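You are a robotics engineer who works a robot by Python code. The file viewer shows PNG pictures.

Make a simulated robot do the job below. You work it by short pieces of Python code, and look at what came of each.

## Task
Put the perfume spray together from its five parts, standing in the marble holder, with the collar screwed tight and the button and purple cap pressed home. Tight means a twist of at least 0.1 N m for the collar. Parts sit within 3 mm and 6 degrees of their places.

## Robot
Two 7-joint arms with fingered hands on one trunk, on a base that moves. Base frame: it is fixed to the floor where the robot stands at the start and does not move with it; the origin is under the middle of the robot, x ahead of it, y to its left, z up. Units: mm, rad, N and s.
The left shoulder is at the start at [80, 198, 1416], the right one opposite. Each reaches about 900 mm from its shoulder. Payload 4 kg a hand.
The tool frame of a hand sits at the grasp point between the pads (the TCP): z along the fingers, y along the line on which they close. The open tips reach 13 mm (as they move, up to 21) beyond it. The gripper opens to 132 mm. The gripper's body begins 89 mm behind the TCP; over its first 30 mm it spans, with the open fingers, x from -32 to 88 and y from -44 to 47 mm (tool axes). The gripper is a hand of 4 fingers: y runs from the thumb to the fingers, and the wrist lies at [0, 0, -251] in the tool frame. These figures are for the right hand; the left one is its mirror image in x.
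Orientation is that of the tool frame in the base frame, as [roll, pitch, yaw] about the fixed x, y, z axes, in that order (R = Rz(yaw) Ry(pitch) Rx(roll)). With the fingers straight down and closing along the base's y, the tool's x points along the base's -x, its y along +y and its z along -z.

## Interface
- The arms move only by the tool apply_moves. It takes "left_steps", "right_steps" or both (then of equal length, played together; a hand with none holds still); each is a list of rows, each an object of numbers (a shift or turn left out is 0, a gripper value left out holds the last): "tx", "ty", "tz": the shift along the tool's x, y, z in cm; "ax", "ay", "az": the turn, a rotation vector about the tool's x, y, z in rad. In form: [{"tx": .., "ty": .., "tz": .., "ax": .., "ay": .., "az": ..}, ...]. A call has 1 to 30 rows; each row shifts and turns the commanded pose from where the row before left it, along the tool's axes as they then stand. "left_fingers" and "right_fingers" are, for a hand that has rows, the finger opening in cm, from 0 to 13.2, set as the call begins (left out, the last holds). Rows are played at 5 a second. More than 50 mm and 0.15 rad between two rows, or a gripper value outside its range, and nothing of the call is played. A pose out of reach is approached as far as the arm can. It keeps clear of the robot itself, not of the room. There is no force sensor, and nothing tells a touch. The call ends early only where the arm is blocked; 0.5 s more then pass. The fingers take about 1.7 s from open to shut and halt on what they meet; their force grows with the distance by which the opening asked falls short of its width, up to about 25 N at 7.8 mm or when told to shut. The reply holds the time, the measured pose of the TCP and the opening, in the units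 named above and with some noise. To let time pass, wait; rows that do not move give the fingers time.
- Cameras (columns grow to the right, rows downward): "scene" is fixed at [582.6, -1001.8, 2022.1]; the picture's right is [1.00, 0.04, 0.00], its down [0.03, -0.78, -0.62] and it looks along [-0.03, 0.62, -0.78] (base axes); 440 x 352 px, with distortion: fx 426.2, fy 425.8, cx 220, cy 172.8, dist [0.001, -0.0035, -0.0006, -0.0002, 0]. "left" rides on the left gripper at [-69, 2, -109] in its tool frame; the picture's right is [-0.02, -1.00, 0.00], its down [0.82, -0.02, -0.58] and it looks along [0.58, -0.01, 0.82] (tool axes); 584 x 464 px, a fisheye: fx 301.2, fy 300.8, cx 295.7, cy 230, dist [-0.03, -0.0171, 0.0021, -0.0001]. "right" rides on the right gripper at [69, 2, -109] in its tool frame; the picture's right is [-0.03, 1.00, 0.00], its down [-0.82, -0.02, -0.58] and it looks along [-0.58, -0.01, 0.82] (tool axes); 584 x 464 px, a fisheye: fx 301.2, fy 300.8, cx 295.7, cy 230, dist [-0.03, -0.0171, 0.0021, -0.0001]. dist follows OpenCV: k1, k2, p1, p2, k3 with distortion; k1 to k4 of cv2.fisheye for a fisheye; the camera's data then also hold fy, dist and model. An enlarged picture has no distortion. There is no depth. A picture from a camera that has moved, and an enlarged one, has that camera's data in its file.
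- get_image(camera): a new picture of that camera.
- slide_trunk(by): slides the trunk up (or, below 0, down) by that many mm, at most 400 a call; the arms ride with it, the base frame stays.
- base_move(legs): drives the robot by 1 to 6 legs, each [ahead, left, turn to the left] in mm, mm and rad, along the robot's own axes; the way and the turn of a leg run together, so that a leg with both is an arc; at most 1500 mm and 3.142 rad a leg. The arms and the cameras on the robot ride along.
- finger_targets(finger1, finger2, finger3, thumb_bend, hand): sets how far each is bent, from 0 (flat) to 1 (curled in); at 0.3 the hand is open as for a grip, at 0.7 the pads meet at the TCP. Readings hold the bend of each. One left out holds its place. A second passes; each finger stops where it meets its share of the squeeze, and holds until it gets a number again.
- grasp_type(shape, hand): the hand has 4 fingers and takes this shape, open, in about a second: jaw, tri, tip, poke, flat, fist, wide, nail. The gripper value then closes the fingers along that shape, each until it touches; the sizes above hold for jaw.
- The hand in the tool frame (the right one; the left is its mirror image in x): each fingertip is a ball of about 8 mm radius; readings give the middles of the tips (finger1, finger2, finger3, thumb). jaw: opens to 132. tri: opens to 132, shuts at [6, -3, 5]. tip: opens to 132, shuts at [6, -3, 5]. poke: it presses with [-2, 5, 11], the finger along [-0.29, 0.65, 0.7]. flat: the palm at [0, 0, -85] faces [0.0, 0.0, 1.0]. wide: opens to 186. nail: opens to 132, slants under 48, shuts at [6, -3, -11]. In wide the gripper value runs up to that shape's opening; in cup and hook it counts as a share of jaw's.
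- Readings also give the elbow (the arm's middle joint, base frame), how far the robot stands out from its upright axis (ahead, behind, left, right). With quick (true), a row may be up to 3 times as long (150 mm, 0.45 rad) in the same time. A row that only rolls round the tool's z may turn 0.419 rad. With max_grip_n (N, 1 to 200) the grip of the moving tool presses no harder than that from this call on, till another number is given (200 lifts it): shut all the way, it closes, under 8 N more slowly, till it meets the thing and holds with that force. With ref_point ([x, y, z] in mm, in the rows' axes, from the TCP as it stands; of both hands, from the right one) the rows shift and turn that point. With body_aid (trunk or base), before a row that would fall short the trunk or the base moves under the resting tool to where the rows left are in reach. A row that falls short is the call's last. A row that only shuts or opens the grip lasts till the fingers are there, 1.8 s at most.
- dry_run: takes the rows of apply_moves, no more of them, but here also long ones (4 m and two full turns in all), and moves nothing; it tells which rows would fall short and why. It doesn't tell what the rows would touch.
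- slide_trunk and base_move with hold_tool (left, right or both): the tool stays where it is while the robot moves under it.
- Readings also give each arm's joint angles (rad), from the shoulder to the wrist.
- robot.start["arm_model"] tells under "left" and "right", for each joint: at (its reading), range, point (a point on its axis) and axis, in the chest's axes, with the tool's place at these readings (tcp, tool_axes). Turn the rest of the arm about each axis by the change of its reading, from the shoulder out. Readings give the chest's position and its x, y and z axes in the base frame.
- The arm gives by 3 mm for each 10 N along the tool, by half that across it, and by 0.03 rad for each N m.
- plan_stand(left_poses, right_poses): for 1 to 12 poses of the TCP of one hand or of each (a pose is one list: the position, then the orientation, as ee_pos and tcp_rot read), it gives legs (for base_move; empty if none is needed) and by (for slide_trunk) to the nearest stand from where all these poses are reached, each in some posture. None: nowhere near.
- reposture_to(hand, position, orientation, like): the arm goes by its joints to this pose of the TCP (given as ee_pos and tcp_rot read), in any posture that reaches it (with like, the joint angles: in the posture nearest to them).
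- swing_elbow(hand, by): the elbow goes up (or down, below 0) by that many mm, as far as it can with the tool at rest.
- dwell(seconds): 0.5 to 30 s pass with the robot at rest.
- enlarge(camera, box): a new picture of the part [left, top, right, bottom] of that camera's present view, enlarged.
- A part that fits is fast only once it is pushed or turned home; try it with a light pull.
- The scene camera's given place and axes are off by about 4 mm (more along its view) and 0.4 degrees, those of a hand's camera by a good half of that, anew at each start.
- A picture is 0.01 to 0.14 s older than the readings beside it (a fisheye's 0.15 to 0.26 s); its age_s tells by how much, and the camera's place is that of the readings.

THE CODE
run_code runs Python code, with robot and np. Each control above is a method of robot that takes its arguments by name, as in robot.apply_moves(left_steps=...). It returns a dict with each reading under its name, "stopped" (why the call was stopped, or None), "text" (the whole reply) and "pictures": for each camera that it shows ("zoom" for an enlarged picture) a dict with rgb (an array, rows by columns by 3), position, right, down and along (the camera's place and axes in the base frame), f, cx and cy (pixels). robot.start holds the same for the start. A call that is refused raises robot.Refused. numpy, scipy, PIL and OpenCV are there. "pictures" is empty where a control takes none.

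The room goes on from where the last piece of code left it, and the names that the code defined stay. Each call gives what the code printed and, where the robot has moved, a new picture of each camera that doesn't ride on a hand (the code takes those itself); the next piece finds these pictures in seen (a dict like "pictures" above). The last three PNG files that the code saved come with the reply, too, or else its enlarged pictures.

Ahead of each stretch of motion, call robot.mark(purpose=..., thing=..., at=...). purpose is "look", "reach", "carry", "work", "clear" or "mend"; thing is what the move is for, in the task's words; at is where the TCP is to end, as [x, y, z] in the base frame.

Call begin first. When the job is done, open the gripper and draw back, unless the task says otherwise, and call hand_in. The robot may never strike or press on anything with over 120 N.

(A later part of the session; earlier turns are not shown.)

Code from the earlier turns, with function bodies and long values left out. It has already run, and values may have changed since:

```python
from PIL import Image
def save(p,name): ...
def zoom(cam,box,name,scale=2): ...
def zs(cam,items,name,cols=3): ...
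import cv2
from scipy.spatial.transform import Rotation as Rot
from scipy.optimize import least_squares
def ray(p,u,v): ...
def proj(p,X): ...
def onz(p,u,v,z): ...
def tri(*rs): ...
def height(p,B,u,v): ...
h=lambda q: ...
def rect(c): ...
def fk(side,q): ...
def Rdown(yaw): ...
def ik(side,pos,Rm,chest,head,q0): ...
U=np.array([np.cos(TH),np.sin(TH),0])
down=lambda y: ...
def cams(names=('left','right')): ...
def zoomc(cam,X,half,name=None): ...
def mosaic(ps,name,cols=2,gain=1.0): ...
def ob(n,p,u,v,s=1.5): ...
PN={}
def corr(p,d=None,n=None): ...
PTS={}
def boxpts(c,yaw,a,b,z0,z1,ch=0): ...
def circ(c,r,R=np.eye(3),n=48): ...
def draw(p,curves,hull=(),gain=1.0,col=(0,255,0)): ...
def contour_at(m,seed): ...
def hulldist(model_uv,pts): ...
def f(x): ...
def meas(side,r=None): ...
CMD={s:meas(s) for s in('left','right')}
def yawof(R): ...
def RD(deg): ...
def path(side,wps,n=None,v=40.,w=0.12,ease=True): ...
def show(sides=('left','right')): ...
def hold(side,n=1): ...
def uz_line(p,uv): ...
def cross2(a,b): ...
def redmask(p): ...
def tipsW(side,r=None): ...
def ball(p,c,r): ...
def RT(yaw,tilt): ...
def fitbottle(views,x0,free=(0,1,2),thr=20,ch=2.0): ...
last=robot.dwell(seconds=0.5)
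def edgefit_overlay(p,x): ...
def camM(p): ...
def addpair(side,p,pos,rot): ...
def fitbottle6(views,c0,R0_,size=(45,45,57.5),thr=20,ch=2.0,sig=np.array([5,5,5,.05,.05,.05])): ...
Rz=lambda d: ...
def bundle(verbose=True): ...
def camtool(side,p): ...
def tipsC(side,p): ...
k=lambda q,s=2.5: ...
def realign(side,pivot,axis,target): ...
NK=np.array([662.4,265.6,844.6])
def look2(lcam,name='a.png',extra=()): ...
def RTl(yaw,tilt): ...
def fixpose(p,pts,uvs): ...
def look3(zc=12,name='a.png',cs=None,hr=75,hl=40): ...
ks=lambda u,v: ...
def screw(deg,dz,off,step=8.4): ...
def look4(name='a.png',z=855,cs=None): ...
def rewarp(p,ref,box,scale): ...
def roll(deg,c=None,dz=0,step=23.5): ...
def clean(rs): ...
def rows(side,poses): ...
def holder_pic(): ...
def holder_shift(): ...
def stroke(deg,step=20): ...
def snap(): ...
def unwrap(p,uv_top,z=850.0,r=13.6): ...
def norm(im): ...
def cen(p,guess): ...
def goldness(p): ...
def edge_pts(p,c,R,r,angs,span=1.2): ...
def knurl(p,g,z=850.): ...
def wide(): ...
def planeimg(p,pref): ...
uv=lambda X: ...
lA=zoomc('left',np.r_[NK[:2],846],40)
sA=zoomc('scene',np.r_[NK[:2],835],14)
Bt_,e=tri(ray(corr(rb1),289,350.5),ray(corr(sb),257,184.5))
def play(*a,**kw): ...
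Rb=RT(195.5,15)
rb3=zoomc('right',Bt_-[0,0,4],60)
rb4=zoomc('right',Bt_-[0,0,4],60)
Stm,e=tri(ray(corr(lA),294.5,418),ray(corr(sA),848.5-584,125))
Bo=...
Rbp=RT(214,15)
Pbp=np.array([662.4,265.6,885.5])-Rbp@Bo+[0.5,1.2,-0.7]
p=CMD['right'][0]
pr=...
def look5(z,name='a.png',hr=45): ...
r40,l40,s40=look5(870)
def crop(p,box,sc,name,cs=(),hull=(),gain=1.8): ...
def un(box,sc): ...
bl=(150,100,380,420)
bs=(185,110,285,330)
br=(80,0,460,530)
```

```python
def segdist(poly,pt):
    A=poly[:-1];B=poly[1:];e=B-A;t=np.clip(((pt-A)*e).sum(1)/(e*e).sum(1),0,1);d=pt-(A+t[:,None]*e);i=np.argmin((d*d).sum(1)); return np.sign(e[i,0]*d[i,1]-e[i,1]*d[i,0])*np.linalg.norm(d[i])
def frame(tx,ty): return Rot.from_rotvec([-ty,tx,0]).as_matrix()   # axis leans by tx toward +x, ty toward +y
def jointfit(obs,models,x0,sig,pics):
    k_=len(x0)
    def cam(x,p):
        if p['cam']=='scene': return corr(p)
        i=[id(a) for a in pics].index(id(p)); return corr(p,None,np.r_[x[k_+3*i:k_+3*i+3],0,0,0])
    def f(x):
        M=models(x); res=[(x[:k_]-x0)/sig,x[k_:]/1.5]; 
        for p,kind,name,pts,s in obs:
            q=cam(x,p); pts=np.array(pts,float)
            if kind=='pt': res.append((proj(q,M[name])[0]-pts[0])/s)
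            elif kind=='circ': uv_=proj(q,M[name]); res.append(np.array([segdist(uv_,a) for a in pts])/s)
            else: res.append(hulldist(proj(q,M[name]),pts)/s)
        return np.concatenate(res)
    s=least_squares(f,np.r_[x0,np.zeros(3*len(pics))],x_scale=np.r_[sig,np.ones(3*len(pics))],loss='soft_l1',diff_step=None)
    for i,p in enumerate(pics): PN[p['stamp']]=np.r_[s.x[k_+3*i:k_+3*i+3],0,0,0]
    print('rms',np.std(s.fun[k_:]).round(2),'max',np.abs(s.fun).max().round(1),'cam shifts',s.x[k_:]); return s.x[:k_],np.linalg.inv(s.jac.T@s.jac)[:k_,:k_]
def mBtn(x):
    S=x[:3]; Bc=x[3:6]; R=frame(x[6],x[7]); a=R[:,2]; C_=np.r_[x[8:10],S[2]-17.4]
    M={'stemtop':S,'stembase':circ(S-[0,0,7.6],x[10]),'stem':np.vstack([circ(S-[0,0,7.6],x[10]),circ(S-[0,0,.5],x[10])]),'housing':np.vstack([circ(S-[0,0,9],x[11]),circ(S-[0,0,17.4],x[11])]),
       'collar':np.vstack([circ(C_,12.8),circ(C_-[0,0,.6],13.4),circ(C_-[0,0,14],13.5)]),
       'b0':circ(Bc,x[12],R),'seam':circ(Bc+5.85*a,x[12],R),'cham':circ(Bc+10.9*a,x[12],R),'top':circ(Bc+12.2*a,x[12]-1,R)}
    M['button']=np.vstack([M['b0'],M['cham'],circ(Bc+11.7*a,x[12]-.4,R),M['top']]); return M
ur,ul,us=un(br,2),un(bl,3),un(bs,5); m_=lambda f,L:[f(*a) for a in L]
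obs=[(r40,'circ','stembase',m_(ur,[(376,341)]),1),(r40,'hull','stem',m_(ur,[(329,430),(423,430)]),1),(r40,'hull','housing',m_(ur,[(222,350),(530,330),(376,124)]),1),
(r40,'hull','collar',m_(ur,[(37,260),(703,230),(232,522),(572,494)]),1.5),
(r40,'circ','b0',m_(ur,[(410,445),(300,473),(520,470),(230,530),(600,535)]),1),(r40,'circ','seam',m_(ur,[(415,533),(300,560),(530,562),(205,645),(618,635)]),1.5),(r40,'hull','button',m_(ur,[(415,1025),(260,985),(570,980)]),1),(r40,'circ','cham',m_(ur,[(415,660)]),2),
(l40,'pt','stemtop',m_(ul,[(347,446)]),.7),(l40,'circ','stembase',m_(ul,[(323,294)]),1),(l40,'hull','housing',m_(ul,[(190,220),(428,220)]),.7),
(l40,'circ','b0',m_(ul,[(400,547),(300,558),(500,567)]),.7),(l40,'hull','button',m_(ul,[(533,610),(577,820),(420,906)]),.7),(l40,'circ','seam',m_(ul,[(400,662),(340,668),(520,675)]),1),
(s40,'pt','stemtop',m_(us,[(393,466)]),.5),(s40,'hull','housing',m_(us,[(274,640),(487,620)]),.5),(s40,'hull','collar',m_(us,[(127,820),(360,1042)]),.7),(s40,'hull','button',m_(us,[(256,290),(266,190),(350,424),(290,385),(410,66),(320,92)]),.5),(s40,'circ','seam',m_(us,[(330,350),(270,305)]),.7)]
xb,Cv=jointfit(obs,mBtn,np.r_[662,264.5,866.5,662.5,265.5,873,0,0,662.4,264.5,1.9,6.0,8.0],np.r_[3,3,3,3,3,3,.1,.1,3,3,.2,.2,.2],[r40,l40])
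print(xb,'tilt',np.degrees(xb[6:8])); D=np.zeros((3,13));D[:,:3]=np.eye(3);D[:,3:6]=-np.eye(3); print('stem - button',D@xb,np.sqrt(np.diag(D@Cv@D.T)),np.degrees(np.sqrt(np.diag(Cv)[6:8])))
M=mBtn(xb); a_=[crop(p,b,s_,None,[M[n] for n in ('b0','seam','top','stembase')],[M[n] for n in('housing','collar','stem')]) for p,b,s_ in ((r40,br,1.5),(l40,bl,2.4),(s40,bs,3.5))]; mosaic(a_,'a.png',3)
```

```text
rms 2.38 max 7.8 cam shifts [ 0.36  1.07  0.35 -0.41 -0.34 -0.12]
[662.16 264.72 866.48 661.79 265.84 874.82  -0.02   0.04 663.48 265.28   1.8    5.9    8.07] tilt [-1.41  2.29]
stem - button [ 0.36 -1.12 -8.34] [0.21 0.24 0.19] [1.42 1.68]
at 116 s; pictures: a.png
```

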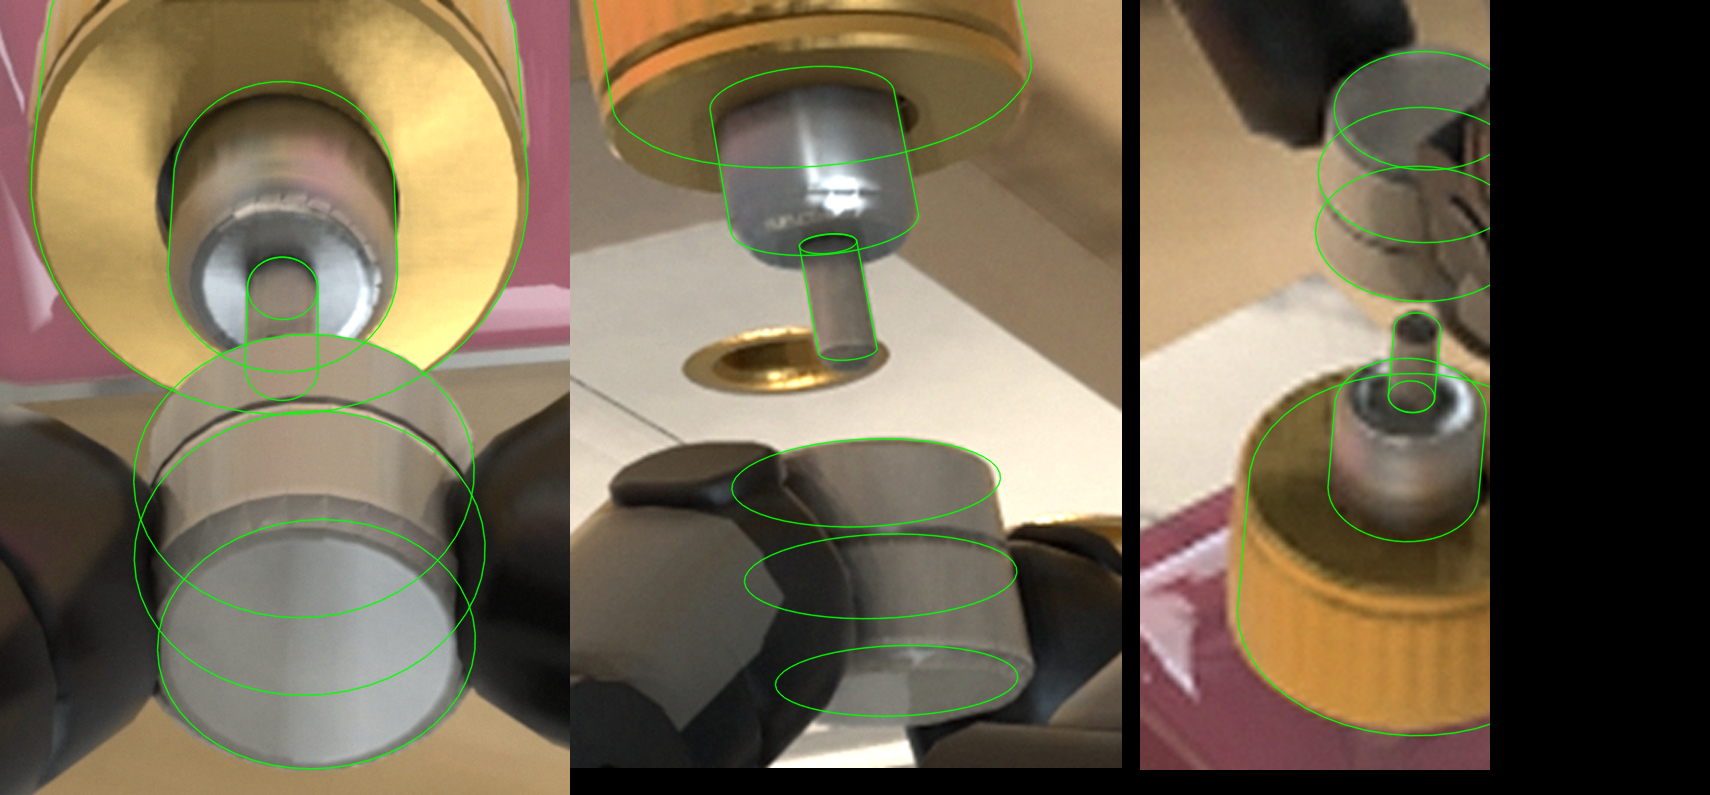

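```python
def mBtn(x):
    S=x[:3]; Bc=x[3:6]; R=frame(x[6],x[7]); a=R[:,2]; sl,cd,sm,bh,r0,cr=x[13:19]; C_=np.r_[x[8:10],S[2]-cd]
    M={'stemtop':S,'stembase':circ(S-[0,0,sl],x[10]),'stem':np.vstack([circ(S-[0,0,sl],x[10]),circ(S-[0,0,.5],x[10])]),'housing':np.vstack([circ(S-[0,0,sl+1.2],x[11]),circ(S-[0,0,cd],x[11])]),
       'collar':np.vstack([circ(C_,cr-.7),circ(C_-[0,0,.6],cr-.1),circ(C_-[0,0,14],cr)]),
       'b0':circ(Bc,r0,R),'seam':circ(Bc+sm*a,x[12],R),'cham':circ(Bc+(bh-1.3)*a,x[12],R),'top':circ(Bc+bh*a,x[12]-1,R)}
    M['button']=np.vstack([M['b0'],circ(Bc+.4*a,x[12],R),M['cham'],circ(Bc+(bh-.5)*a,x[12]-.4,R),M['top']]); return M
obs2=obs+[(l40,'hull','collar',m_(ul,[(40,170),(572,110),(170,238),(470,210)]),.7),(l40,'circ','cham',m_(ul,[(430,808)]),1),(r40,'circ','top',m_(ur,[(410,714),(270,762),(550,760)]),1.5)]
xb,Cv=jointfit(obs2,mBtn,np.r_[662,264.5,866.5,662.5,265.5,873,0,0,662.4,264.5,1.9,6.0,8.0,7.6,16.2,5.4,12.2,7.8,13.6],np.r_[3,3,3,3,3,3,.1,.1,3,3,.2,.2,.2,.5,1,.7,.5,.3,.2],[r40,l40])
print(xb,'tilt',np.degrees(xb[6:8])); D=np.zeros((3,len(xb)));D[:,:3]=np.eye(3);D[:,3:6]=-np.eye(3); print('stem - button',D@xb,np.sqrt(np.diag(D@Cv@D.T)),np.degrees(np.sqrt(np.diag(Cv)[6:8])))
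M=mBtn(xb); a_=[crop(p,b,s_,None,[M[n] for n in ('b0','seam','top','stembase')],[M[n] for n in('housing','collar','stem')]) for p,b,s_ in ((r40,br,1.5),(l40,bl,2.4),(s40,bs,3.5))]; mosaic(a_,'a.png',3)
```

```text
rms 1.06 max 3.8 cam shifts [ 0.32  1.08  0.53 -0.51 -1.1  -0.73]
[662.15 264.76 866.09 661.61 266.17 874.19   0.01  -0.01 662.67 264.7    1.77   5.94   7.76   7.35  15.66   5.37  13.44   7.62  13.62] tilt [ 0.56 -0.48]
stem - button [ 0.54 -1.41 -8.1 ] [0.11 0.11 0.18] [0.54 0.65]
at 116 s; pictures: a.png
```

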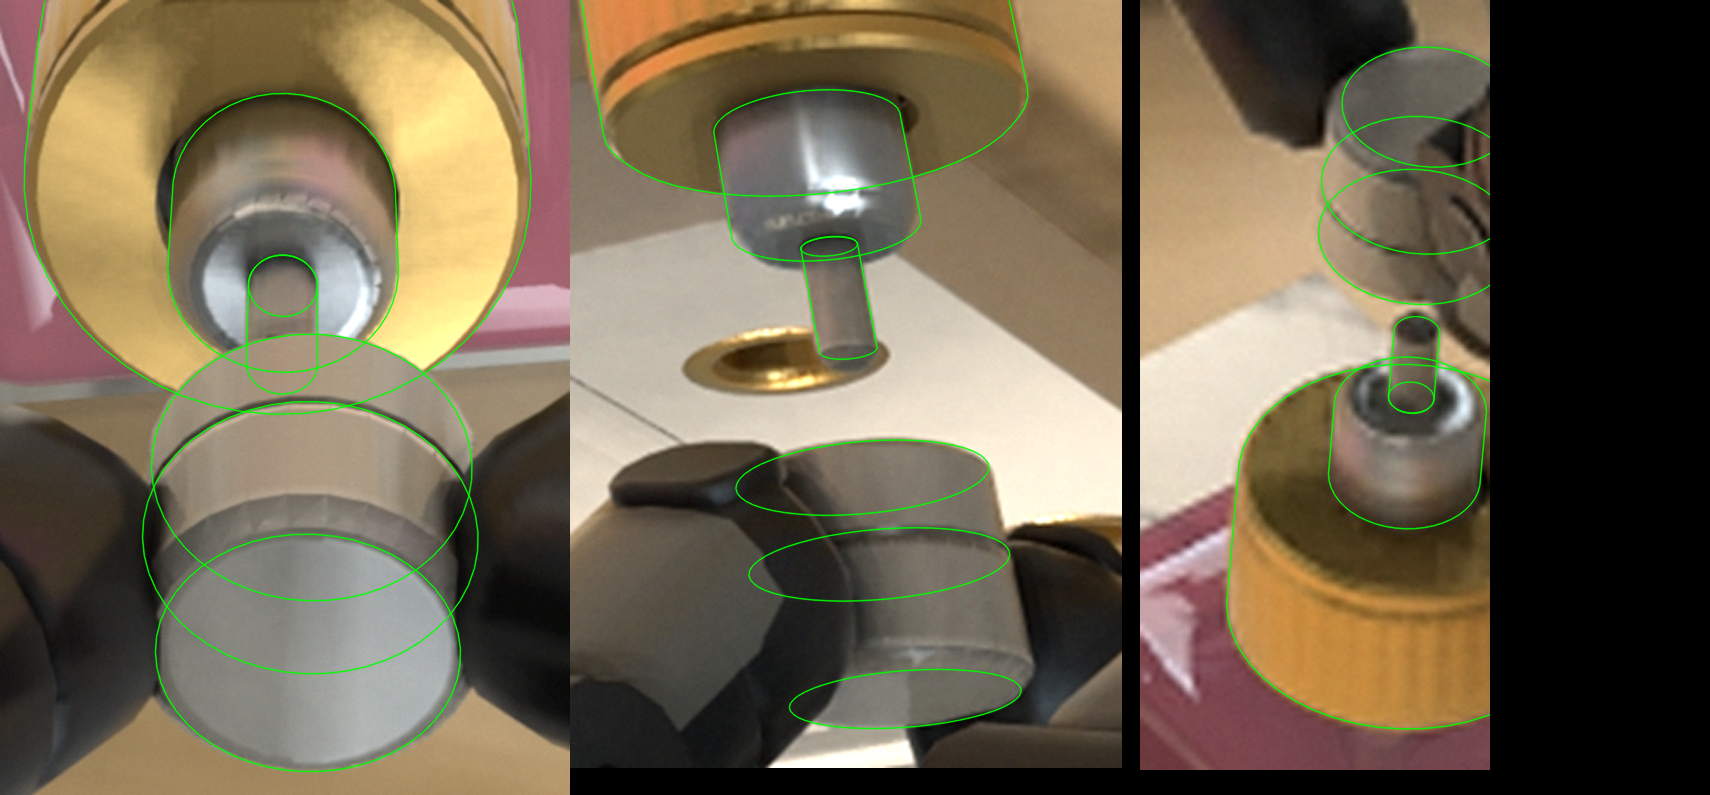

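```python
def like(p,ref,shift=(0,0,0)):
    "p with the fitted pose of ref (plus a shift)"
    q=dict(p); c=corr(ref,np.zeros(6)) if False else ref
    for k_ in ('position','right','down','along'): q[k_]=np.array(ref[k_],float)
    q['position']=q['position']+shift; q['stamp']=ref['stamp']; return q
def checkB(dz,name='a.png'):
    "overlay: the button on the stem's axis, its foot dz over the stem's top"
    x=xb.copy(); x[3:6]=xb[:3]+[0,0,dz]; M=mBtn(x); z=xb[2]+dz
    r=like(zoomc('right',np.r_[NK[:2],z+2],45),r40,x[3:6]-xb[3:6]); l=like(zoomc('left',np.r_[NK[:2],866],40),l40); s=zoomc('scene',np.r_[NK[:2],866],12)
    a_=[crop(p,b,s_,None,[M[n] for n in ('b0','seam','stembase')],[M[n] for n in('housing','collar','stem','button')],gain=1.9) for p,b,s_ in ((r,(100,60,480,520),1.6),(l,(170,120,370,380),2.9),(s,(175,100,275,260),4.6))]
    Image.fromarray(np.hstack([np.pad(a,((0,760-a.shape[0]),(0,0),(0,0))) for a in a_])).save(name); return r,l,s
p=CMD['right'][0]+[0.54,-1.41,-6.8]
play(right=[(p+[0,0,4],Rbp),(p+[0,0,1],Rbp)]+[(p,Rbp)]*3)
r41,l41,s41=checkB(1.3)
```

```text
t 117.0 stopped None
right pos [675.8 275.8 885. ] yaw 213.78 err [-0.72  1.52  0.96] rot err [-0.08  0.28 -0.2 ] open 12.1 bend [0.67, 0.71, 0.71, 0.66] 
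    tips [[18.7, 12.6, 5.2], [-17.4, 6.0, 1.9], [-17.7, -7.0, 2.2], [18.3, -14.2, 5.3]] q [-0.752, 0.391, 0.302, 1.237, 2.29, 2.107, 1.365]
at 117 s; pictures: scene, a.png
```

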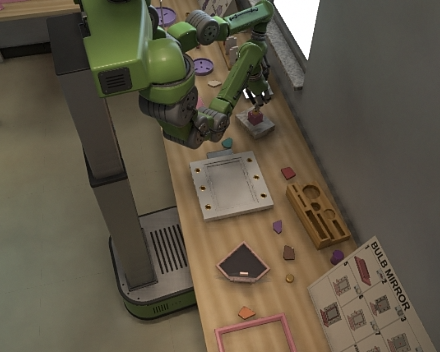

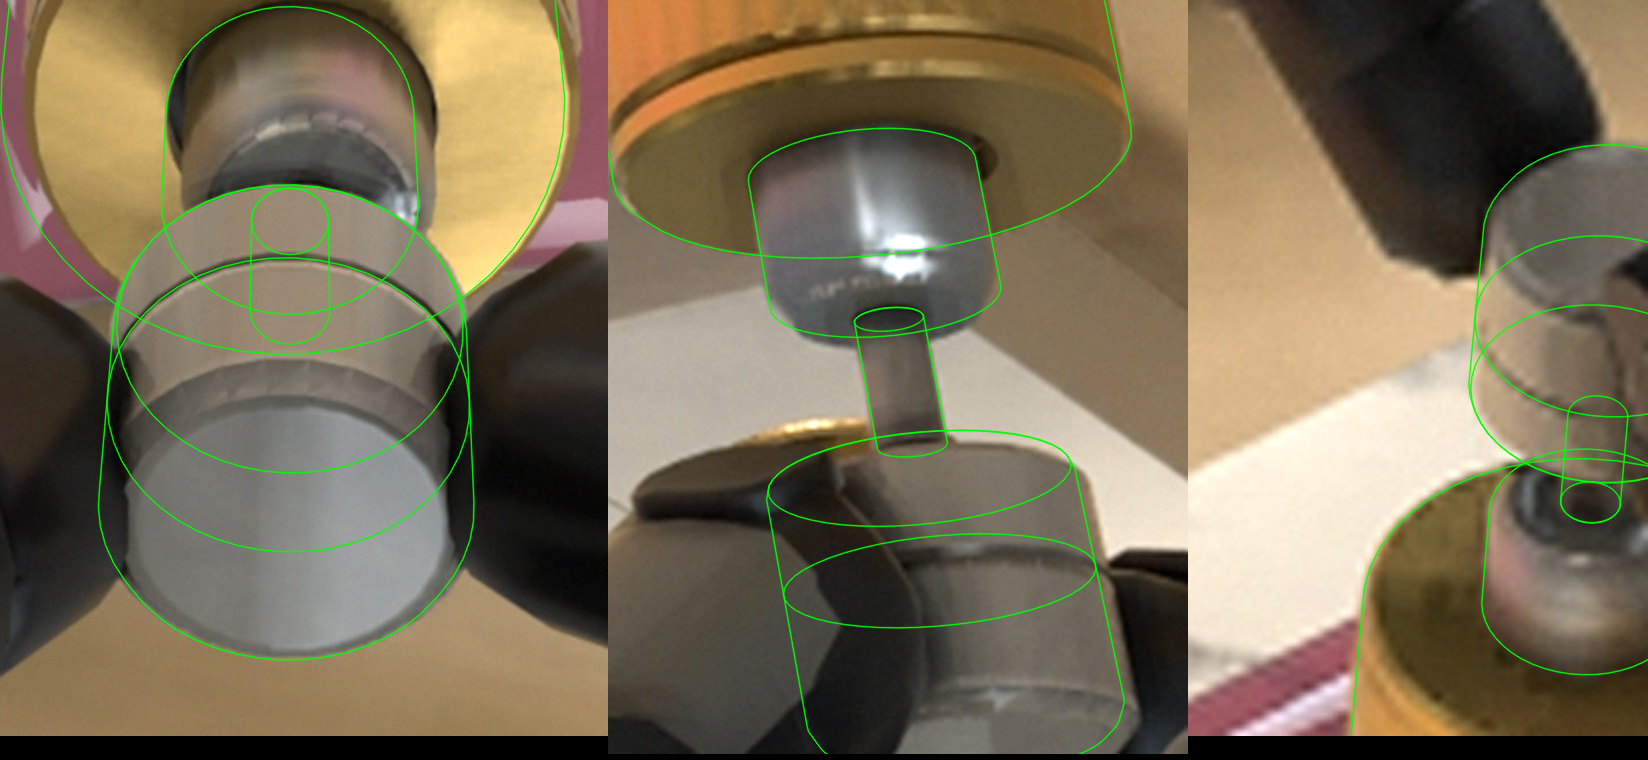

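```python
p=CMD['right'][0]+[-0.4,0.65,-1.3]
play(right=[(p,Rbp)]*3)
r42,l42,s42=checkB(0.3)
```

```text
t 117.8 stopped None
right pos [676.4 275.1 882.5] yaw 213.90 err [ 0.28  0.17 -0.24] rot err [-0.    0.26 -0.07] open 12.1 bend [0.67, 0.71, 0.71, 0.66] 
    tips [[18.7, 12.6, 5.2], [-17.4, 6.0, 1.9], [-17.7, -7.0, 2.2], [18.3, -14.2, 5.3]] q [-0.752, 0.393, 0.297, 1.234, 2.295, 2.096, 1.372]
at 118 s; pictures: scene, a.png
```

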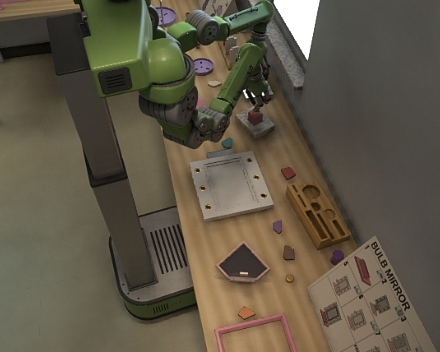

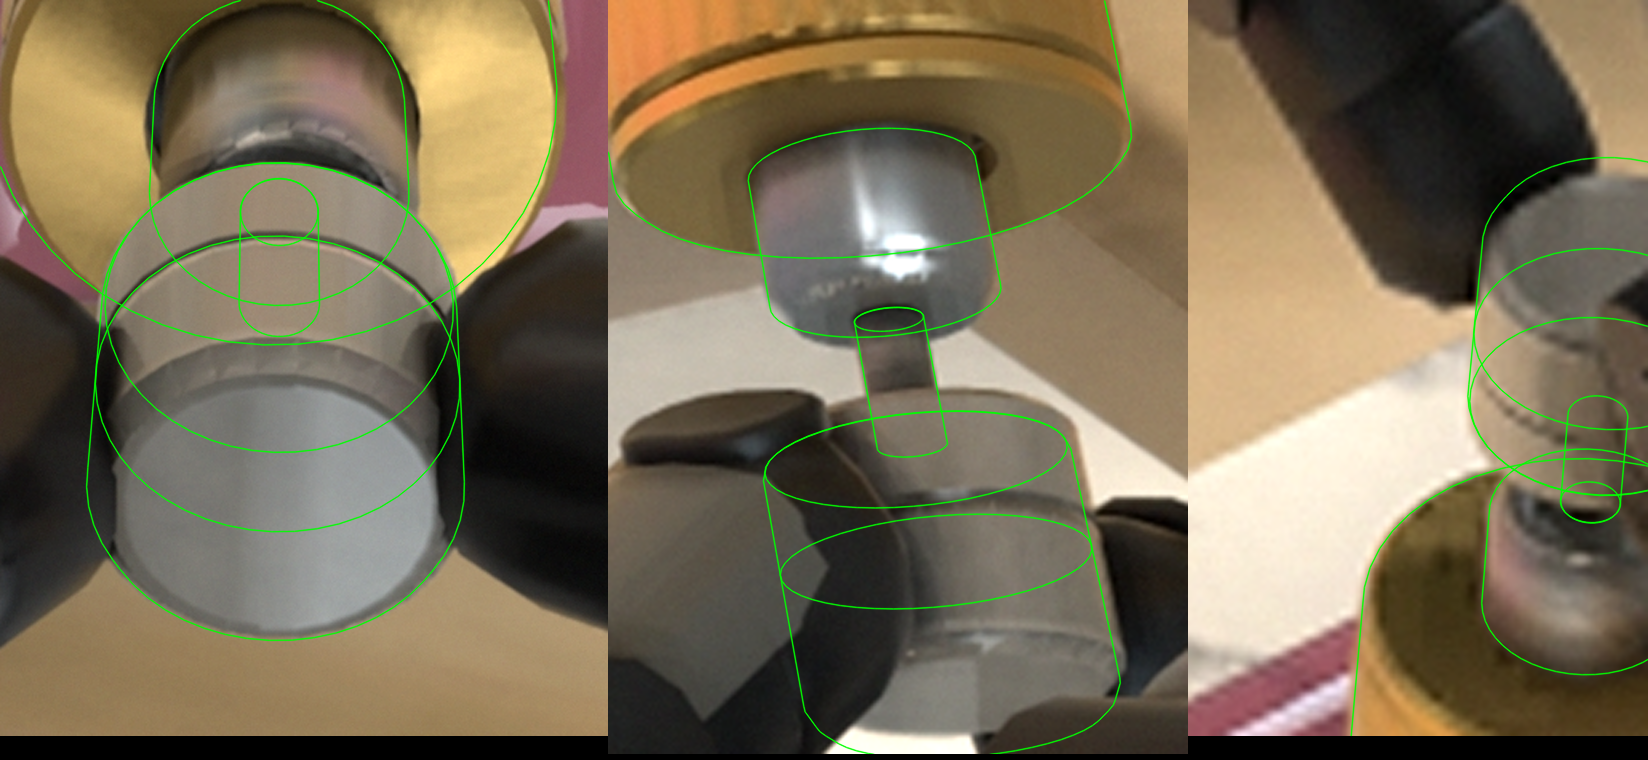

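```python
robot.mark(purpose='work',thing='button',at=list(map(float,CMD['right'][0]-[0,0,5])))
p=CMD['right'][0]+[-0.35,0.25,0]
play(right=[(p-[0,0,d],Rbp) for d in (1.5,3.2,5,6.5,7.5,7.5,7.5)])
r43,l43,s43=checkB(-5.4)
```

```text
t 119.6 stopped None
right pos [676.3 276.4 876.2] yaw 213.78 err [0.53 1.22 0.96] rot err [ 0.06  0.37 -0.15] open 12.8 bend [0.68, 0.72, 0.72, 0.66] 
    tips [[17.8, 13.0, 4.5], [-18.0, 5.2, 1.7], [-17.9, -6.4, 1.5], [17.2, -13.6, 3.5]] q [-0.752, 0.4, 0.281, 1.223, 2.313, 2.068, 1.391]
at 120 s; pictures: scene, a.png
```

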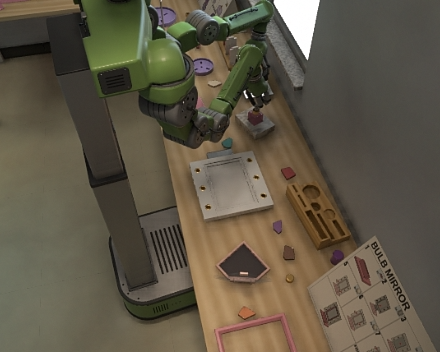

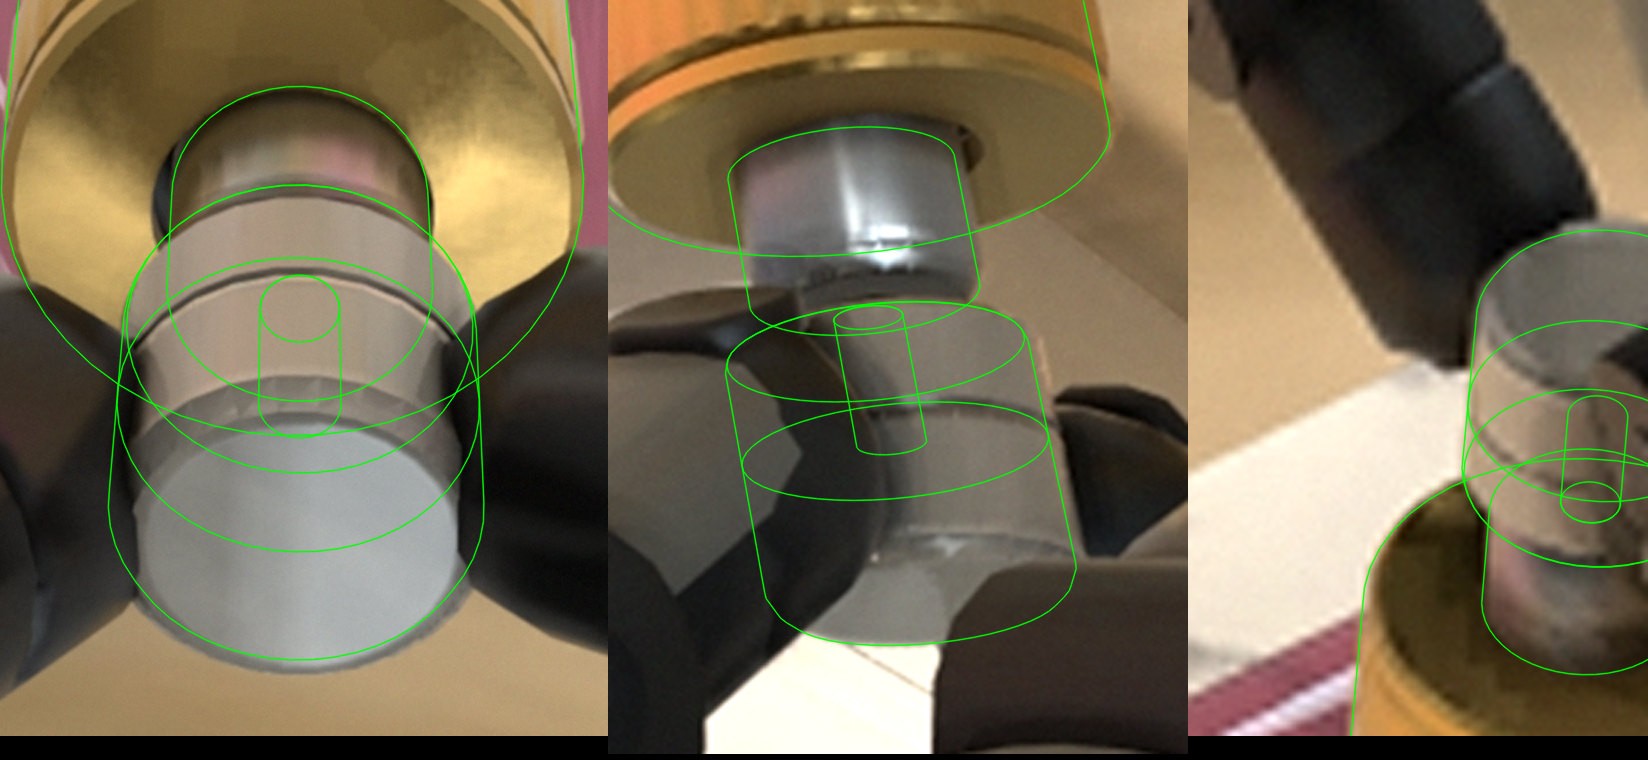

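```python
p=CMD['right'][0]+[-0.2,0,0]
play(right=[(p-[0,0,d],Rbp) for d in (0,1.2,2.4,3.4,3.4,3.4)],max_grip_n=25)
r44,l44,s44=checkB(-5.4)
```

```text
t 120.9 stopped None
right pos [676.2 276.2 875.7] yaw 214.07 err [0.63 1.02 3.86] rot err [0.13 0.35 0.15] open 12.0 bend [0.68, 0.72, 0.72, 0.66] 
    tips [[17.8, 13.0, 4.5], [-18.0, 5.2, 1.7], [-17.5, -4.9, 1.2], [17.2, -13.6, 3.5]] q [-0.752, 0.398, 0.281, 1.225, 2.314, 2.063, 1.393]
at 121 s; pictures: scene, a.png
```

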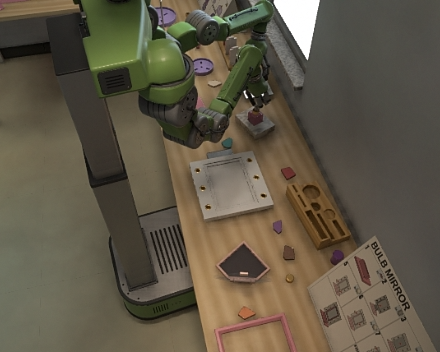

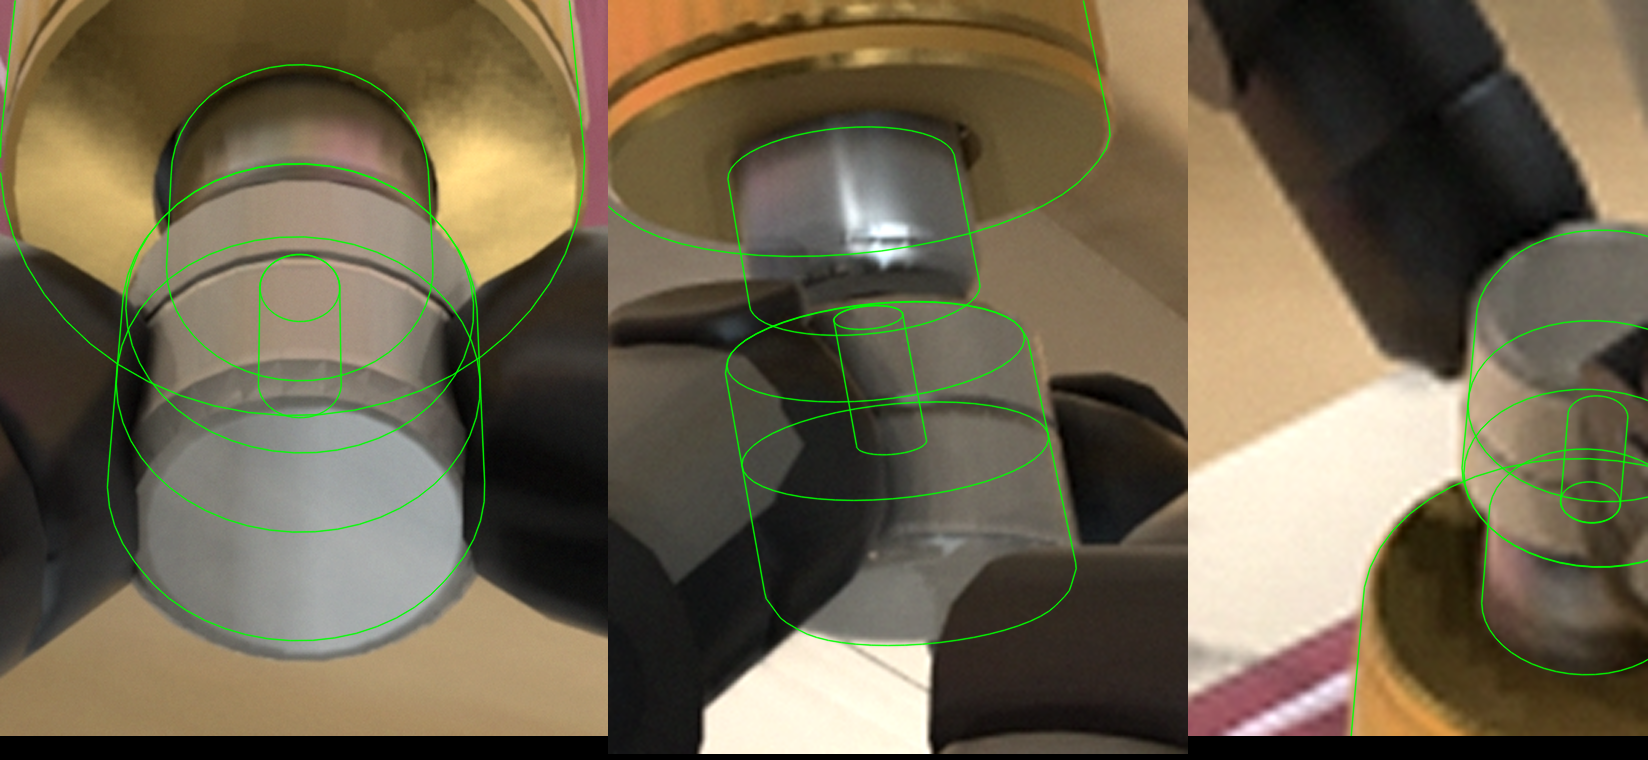

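```python
p=CMD['right'][0].copy()
play(right=[(np.r_[p[:2],z],Rbp) for z in (876,879.5,881.5,881.5,881.5)])
r45,l45,s45=checkB(-5.4)
```

```text
t 122.4 stopped None
right pos [674.6 276.2 881.9] yaw 213.84 err [-0.97  1.02  0.4 ] rot err [ 0.01  0.34 -0.11] open 11.3 bend [0.67, 0.72, 0.71, 0.66] 
    tips [[17.7, 12.9, 5.1], [-17.1, 5.8, 2.0], [-17.8, -7.9, 2.0], [18.0, -14.4, 5.0]] q [-0.754, 0.393, 0.295, 1.234, 2.299, 2.091, 1.377]
at 122 s; pictures: scene, a.png
```

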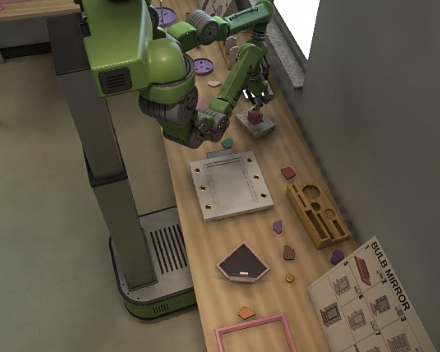

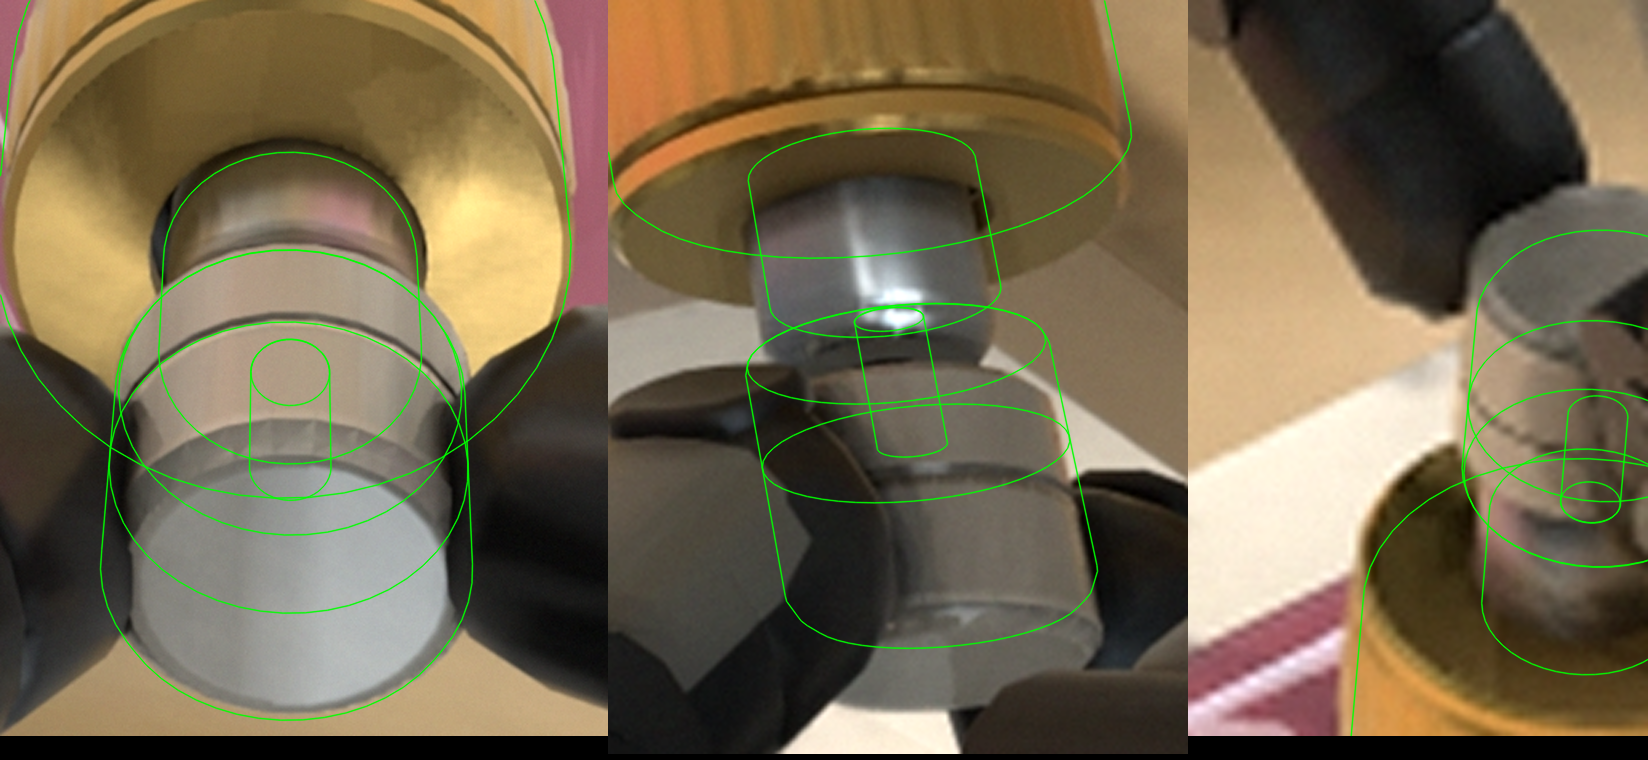

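```python
p=CMD['right'][0].copy(); p=np.r_[p[:2]+[0.3,0],878]
play(right=[(p+[0,0,1.5],Rbp),(p,Rbp),(p,Rbp)],quiet=True)
Kp=PTS['cap'].copy(); Rk=RT(105.5,15); Pkh=np.r_[Kp[:2],828]-Rk@[18.2,0,5]; Pk=Pkh-[0,0,42]
pr=hold('right',3)+path('right',[(p+[0,-3,28],Rbp),(np.array([740,90,915.]),RT(180,15)),(np.array([895,-280,895.]),RT(112,15)),(Pkh,Rk)],n=25)
play(right=pr+[(Pk,Rk)],dry=True); print([uv(x) for x,_ in pr[-10:]], max(np.linalg.norm(pr[i+1][0]-pr[i][0]) for i in range(len(pr)-1)))
ch=np.array(last['chest position']); q,e,pts=ik('right',Pk,Rk,ch,0.386,np.array([0.6,0.5,0.38,0.62,2.4,1.8,2.0])); print(q,e,[uv(a) for a in pts])
for n,t in (('box',[-62,20,-165]),('box',[-62,-20,-165]),('palm',[-35,47,-90]),('far knuckle',[-30,74,-42]),('far knuckle',[-30,-74,-42]),('near knuckle',[30,74,-42]),('near knuckle',[30,-74,-42]),('cam',[90,0,-95])): print(n,uv(Pk+Rk@t))
```

```text
every row is in reach
right fingertips at the last pose, as now bent (base frame): [[937.0, -339.0, 785.0], [939.0, -374.0, 798.0], [927.0, -377.0, 798.0], [911.0, -346.0, 785.0]]
[(770, -384, 907), (775, -419, 904), (780, -451, 901), (784, -481, 898), (787, -508, 895), (791, -531, 888), (793, -551, 874), (796, -568, 860), (798, -582, 847), (799, -593, 838)] 41.04502189249377
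[0.55 0.32 0.47 0.81 2.34 1.8  2.15] 0.0006548840988421128 [(341, -316, 1417), (342, -316, 1317), (390, -338, 1158), (522, -399, 1066), (611, -441, 1032), (799, -528, 1038), (799, -546, 971)]
box (819, -610, 971)
box (779, -610, 971)
palm (846, -603, 892)
far knuckle (873, -611, 844)
far knuckle (725, -611, 844)
near knuckle (873, -553, 828)
near knuckle (725, -553, 828)
cam (799, -481, 864)
at 123 s; pictures: scene
```

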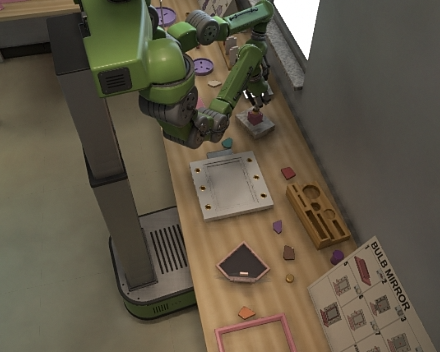

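```python
robot.mark(purpose='clear',thing='button',at=list(map(float,p+[0,-3,28])))
robot.mark(purpose='reach',thing='purple cap',at=list(map(float,Pk)))
play(right=pr+[pr[-1]]*2,rf=52)
rk1=zoomc('right',Kp-[0,0,15],70); RK=cams(['right'])[0]; lB=zoomc('left',np.r_[NK[:2],852],40); sB=zoomc('scene',np.r_[NK[:2],845],12); sk=zoomc('scene',Kp-[0,0,15],14)
cs=[circ(Kp,17.3),circ(np.r_[Kp[:2],761.5],17.3)]
mosaic([draw(RK|{'cam':'right','stamp':0},[],gain=1.8),draw(rk1,cs+[ball(rk1,t,8) for t in tipsC('right',rk1)],gain=2.2)],'a.png'); mosaic([draw(lB,[],gain=1.7),draw(sB,[],gain=1.8)],'b.png'); print('cam tcp',camtool('right',rk1)[0],CMD['right'][0])
```

```text
t 131.5 stopped None
right pos [ 931.3 -358.8  836.9] yaw 105.54 err [ 2.71 -1.07 -0.64] rot err [ 0.14  0.3  -0.03] open 52.0 bend [0.54, 0.54, 0.55, 0.54] 
    tips [[18.4, 33.8, 5.1], [-18.3, 33.8, 4.8], [-18.3, -34.7, 4.8], [17.9, -33.7, 4.6]] q [0.548, 0.466, 0.136, 1.192, 2.204, 2.073, 1.969]
cam tcp [ 930.89 -360.53  835.63] [ 928.59 -357.73  837.54]
at 132 s; pictures: scene, a.png, b.png
```

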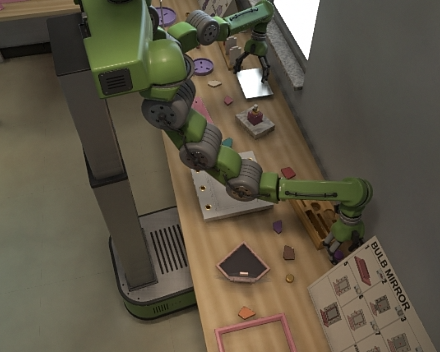

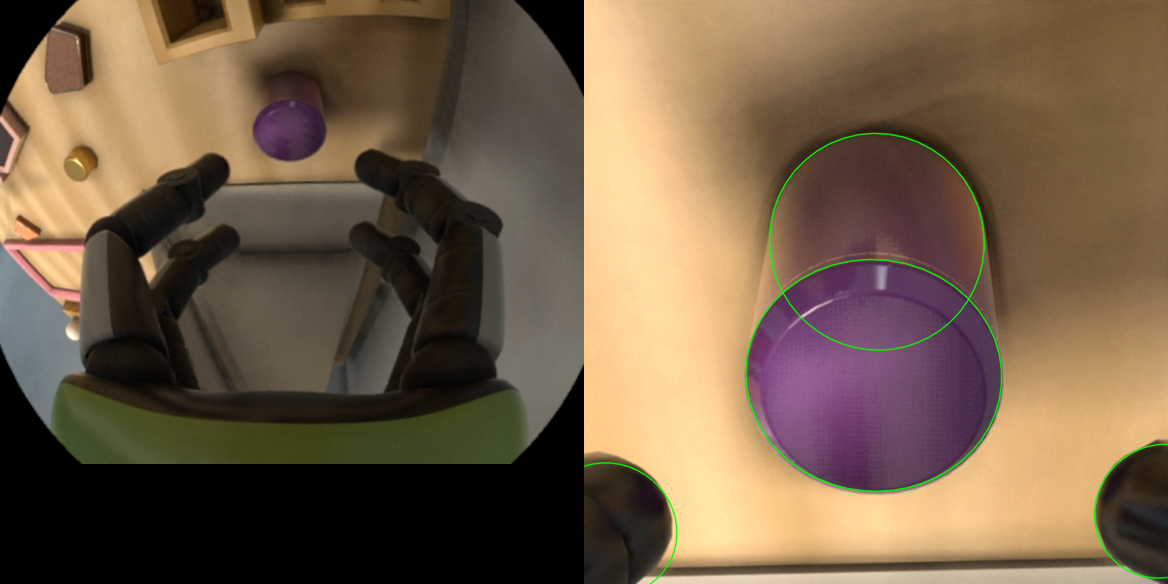

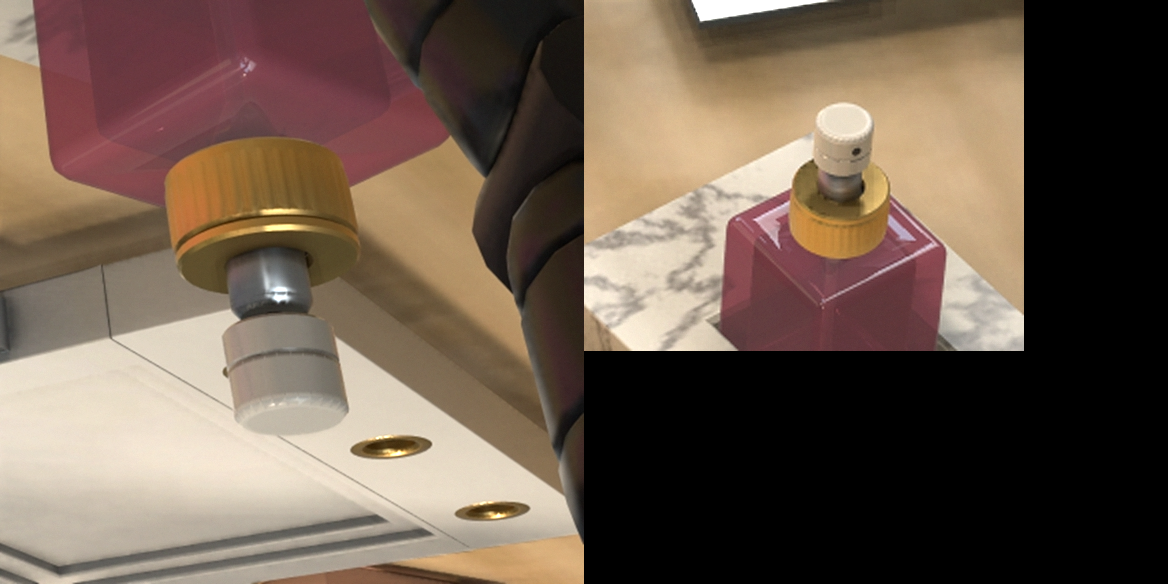

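```python
bias=camtool('right',rk1)[0]-CMD['right'][0]
Pk=np.r_[Kp[:2],785.5]-Rk@[18.2,0,5]-bias*0.8
ps=path('right',[(Pk,Rk)],n=6); play(right=ps+[ps[-1]]*2)
rk2=zoomc('right',Kp-[0,0,15],90); print('cam tcp',camtool('right',rk2)[0],CMD['right'][0]); print(tipsC('right',rk2)[[0,3]].mean(0))
save({'rgb':draw(rk2,cs+[circ(np.r_[Kp[:2],785.5],17.3)]+[ball(rk2,t,8) for t in tipsC('right',rk2)],gain=2.2)},'a.png')
```

```text
t 133.2 stopped None
right pos [ 926.2 -356.1  795. ] yaw 105.54 err [-0.55 -0.61 -1.57] rot err [ 0.14  0.3  -0.03] open 52.0 bend [0.54, 0.54, 0.55, 0.54] 
    tips [[18.4, 33.8, 5.1], [-18.3, 33.8, 4.8], [-18.3, -34.7, 4.8], [17.9, -33.7, 4.6]] q [0.545, 0.476, 0.066, 1.136, 2.29, 1.913, 2.084]
cam tcp [ 926.31 -357.42  796.48] [ 926.75 -355.49  796.57]
[ 922.   -341.69  787.17]
at 133 s; pictures: scene, a.png
```

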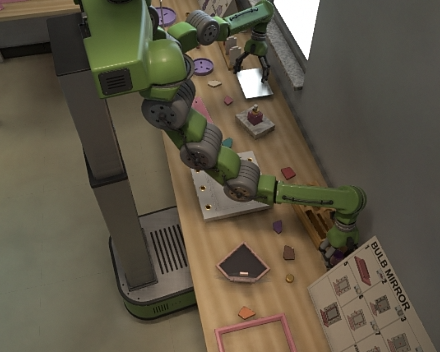

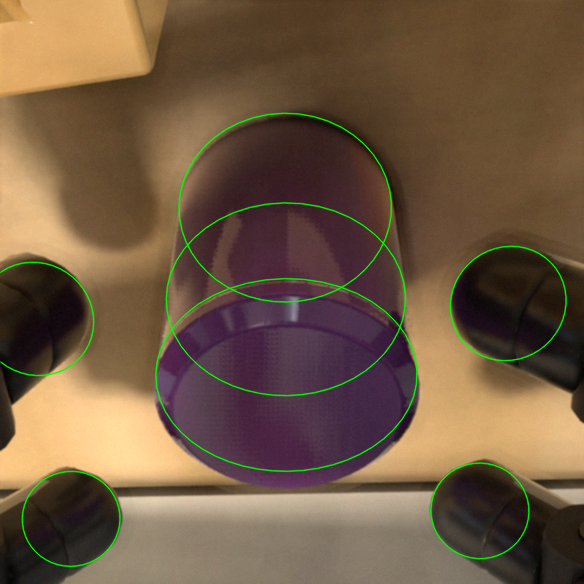

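```python
p=CMD['right'][0]+Rk@[0,2.5,0]-0.6*RD(105.5)[:,0]
play(right=[(p,Rk)]*1,quiet=True)
play(right=[(p,Rk)]*4,rf=22,max_grip_n=22)
rk3=zoomc('right',Kp-[0,0,15],90)
mosaic([draw(rk2,[],gain=2.2),np.clip(rewarp(rk3,rk2,(0,0,584,584),1)*2.2,0,255)],'a.png')
```

```text
t 135.6 stopped None
right pos [ 929.4 -355.5  795.2] yaw 105.54 err [ 0.08 -0.1  -1.37] rot err [ 0.14  0.3  -0.03] open 24.6 bend [0.61, 0.72, 0.72, 0.61] 
    tips [[17.7, 22.5, 4.4], [-18.3, 6.6, 0.2], [-17.7, -5.2, 0.7], [18.0, -21.3, 4.6]] q [0.545, 0.485, 0.063, 1.127, 2.292, 1.908, 2.087]
at 136 s; pictures: scene, a.png
```

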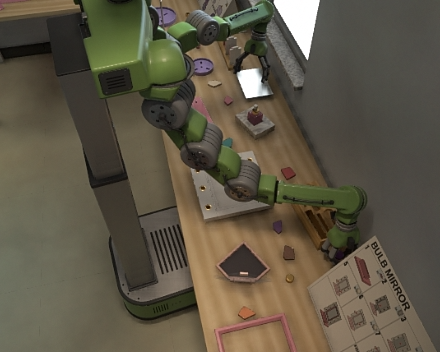

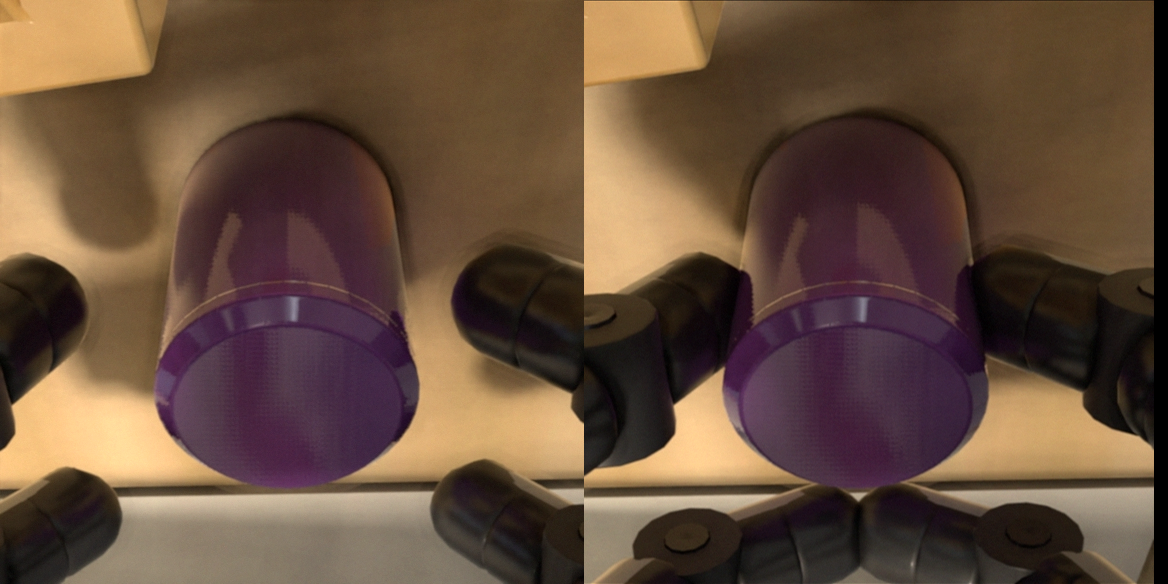

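```python
Ko=Rk.T@(np.r_[Kp[:2],761.0]-camtool('right',rk3)[0]); print('cap foot in tool',Ko)
Rkp=RT(214,15); Pkp=np.array([662.3,264.8,883])-Rkp@Ko+[0.8,0.5,0]
p=CMD['right'][0]
pr=path('right',[(p+[-2,4,60],Rk),(np.array([890,-275,905.]),RT(115,15)),(np.array([725,130,932.]),RT(190,15)),(Pkp+[2,-8,10],RT(212,15)),(Pkp,Rkp)],n=28)
play(right=pr,dry=True); print([uv(x) for x,_ in pr[:9]], max(np.linalg.norm(pr[i+1][0]-pr[i][0]) for i in range(len(pr)-1)))
robot.mark(purpose='carry',thing='purple cap',at=list(map(float,Pkp-[0,0,46])))
play(right=pr+[pr[-1]]*2)
r50=zoomc('right',np.r_[NK[:2],885],100); l50=zoomc('left',np.r_[NK[:2],880],55); s50=zoomc('scene',np.r_[NK[:2],875],16)
mosaic([draw(r50,[],gain=1.7),draw(l50,[],gain=1.8),np.array(Image.fromarray(draw(s50,[],gain=1.8)).resize((732,584),Image.BICUBIC))[:,74:658]],'a.png',3)
```

```text
cap foot in tool [24.09  0.66 30.18]
every row is in reach
right fingertips at the last pose, as now bent (base frame): [[651.0, 282.0, 908.0], [688.0, 288.0, 922.0], [695.0, 278.0, 922.0], [676.0, 246.0, 908.0]]
[(800, -591, 811), (800, -590, 828), (800, -588, 846), (799, -585, 862), (797, -570, 877), (792, -545, 892), (786, -515, 903), (782, -487, 907), (777, -458, 911)] 35.71577107543444
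t 142.8 stopped None
right pos [677.5 270.7 919.1] yaw 213.78 err [ 1.21 -2.7   0.72] rot err [-0.14  0.37 -0.2 ] open 24.4 bend [0.61, 0.71, 0.7, 0.62] 
    tips [[18.3, 23.4, 5.3], [-17.6, 9.2, 1.2], [-17.2, -9.2, 1.8], [18.0, -21.3, 4.6]] q [-0.749, 0.403, 0.316, 1.285, 2.217, 2.225, 1.279]
at 143 s; pictures: scene, a.png
```

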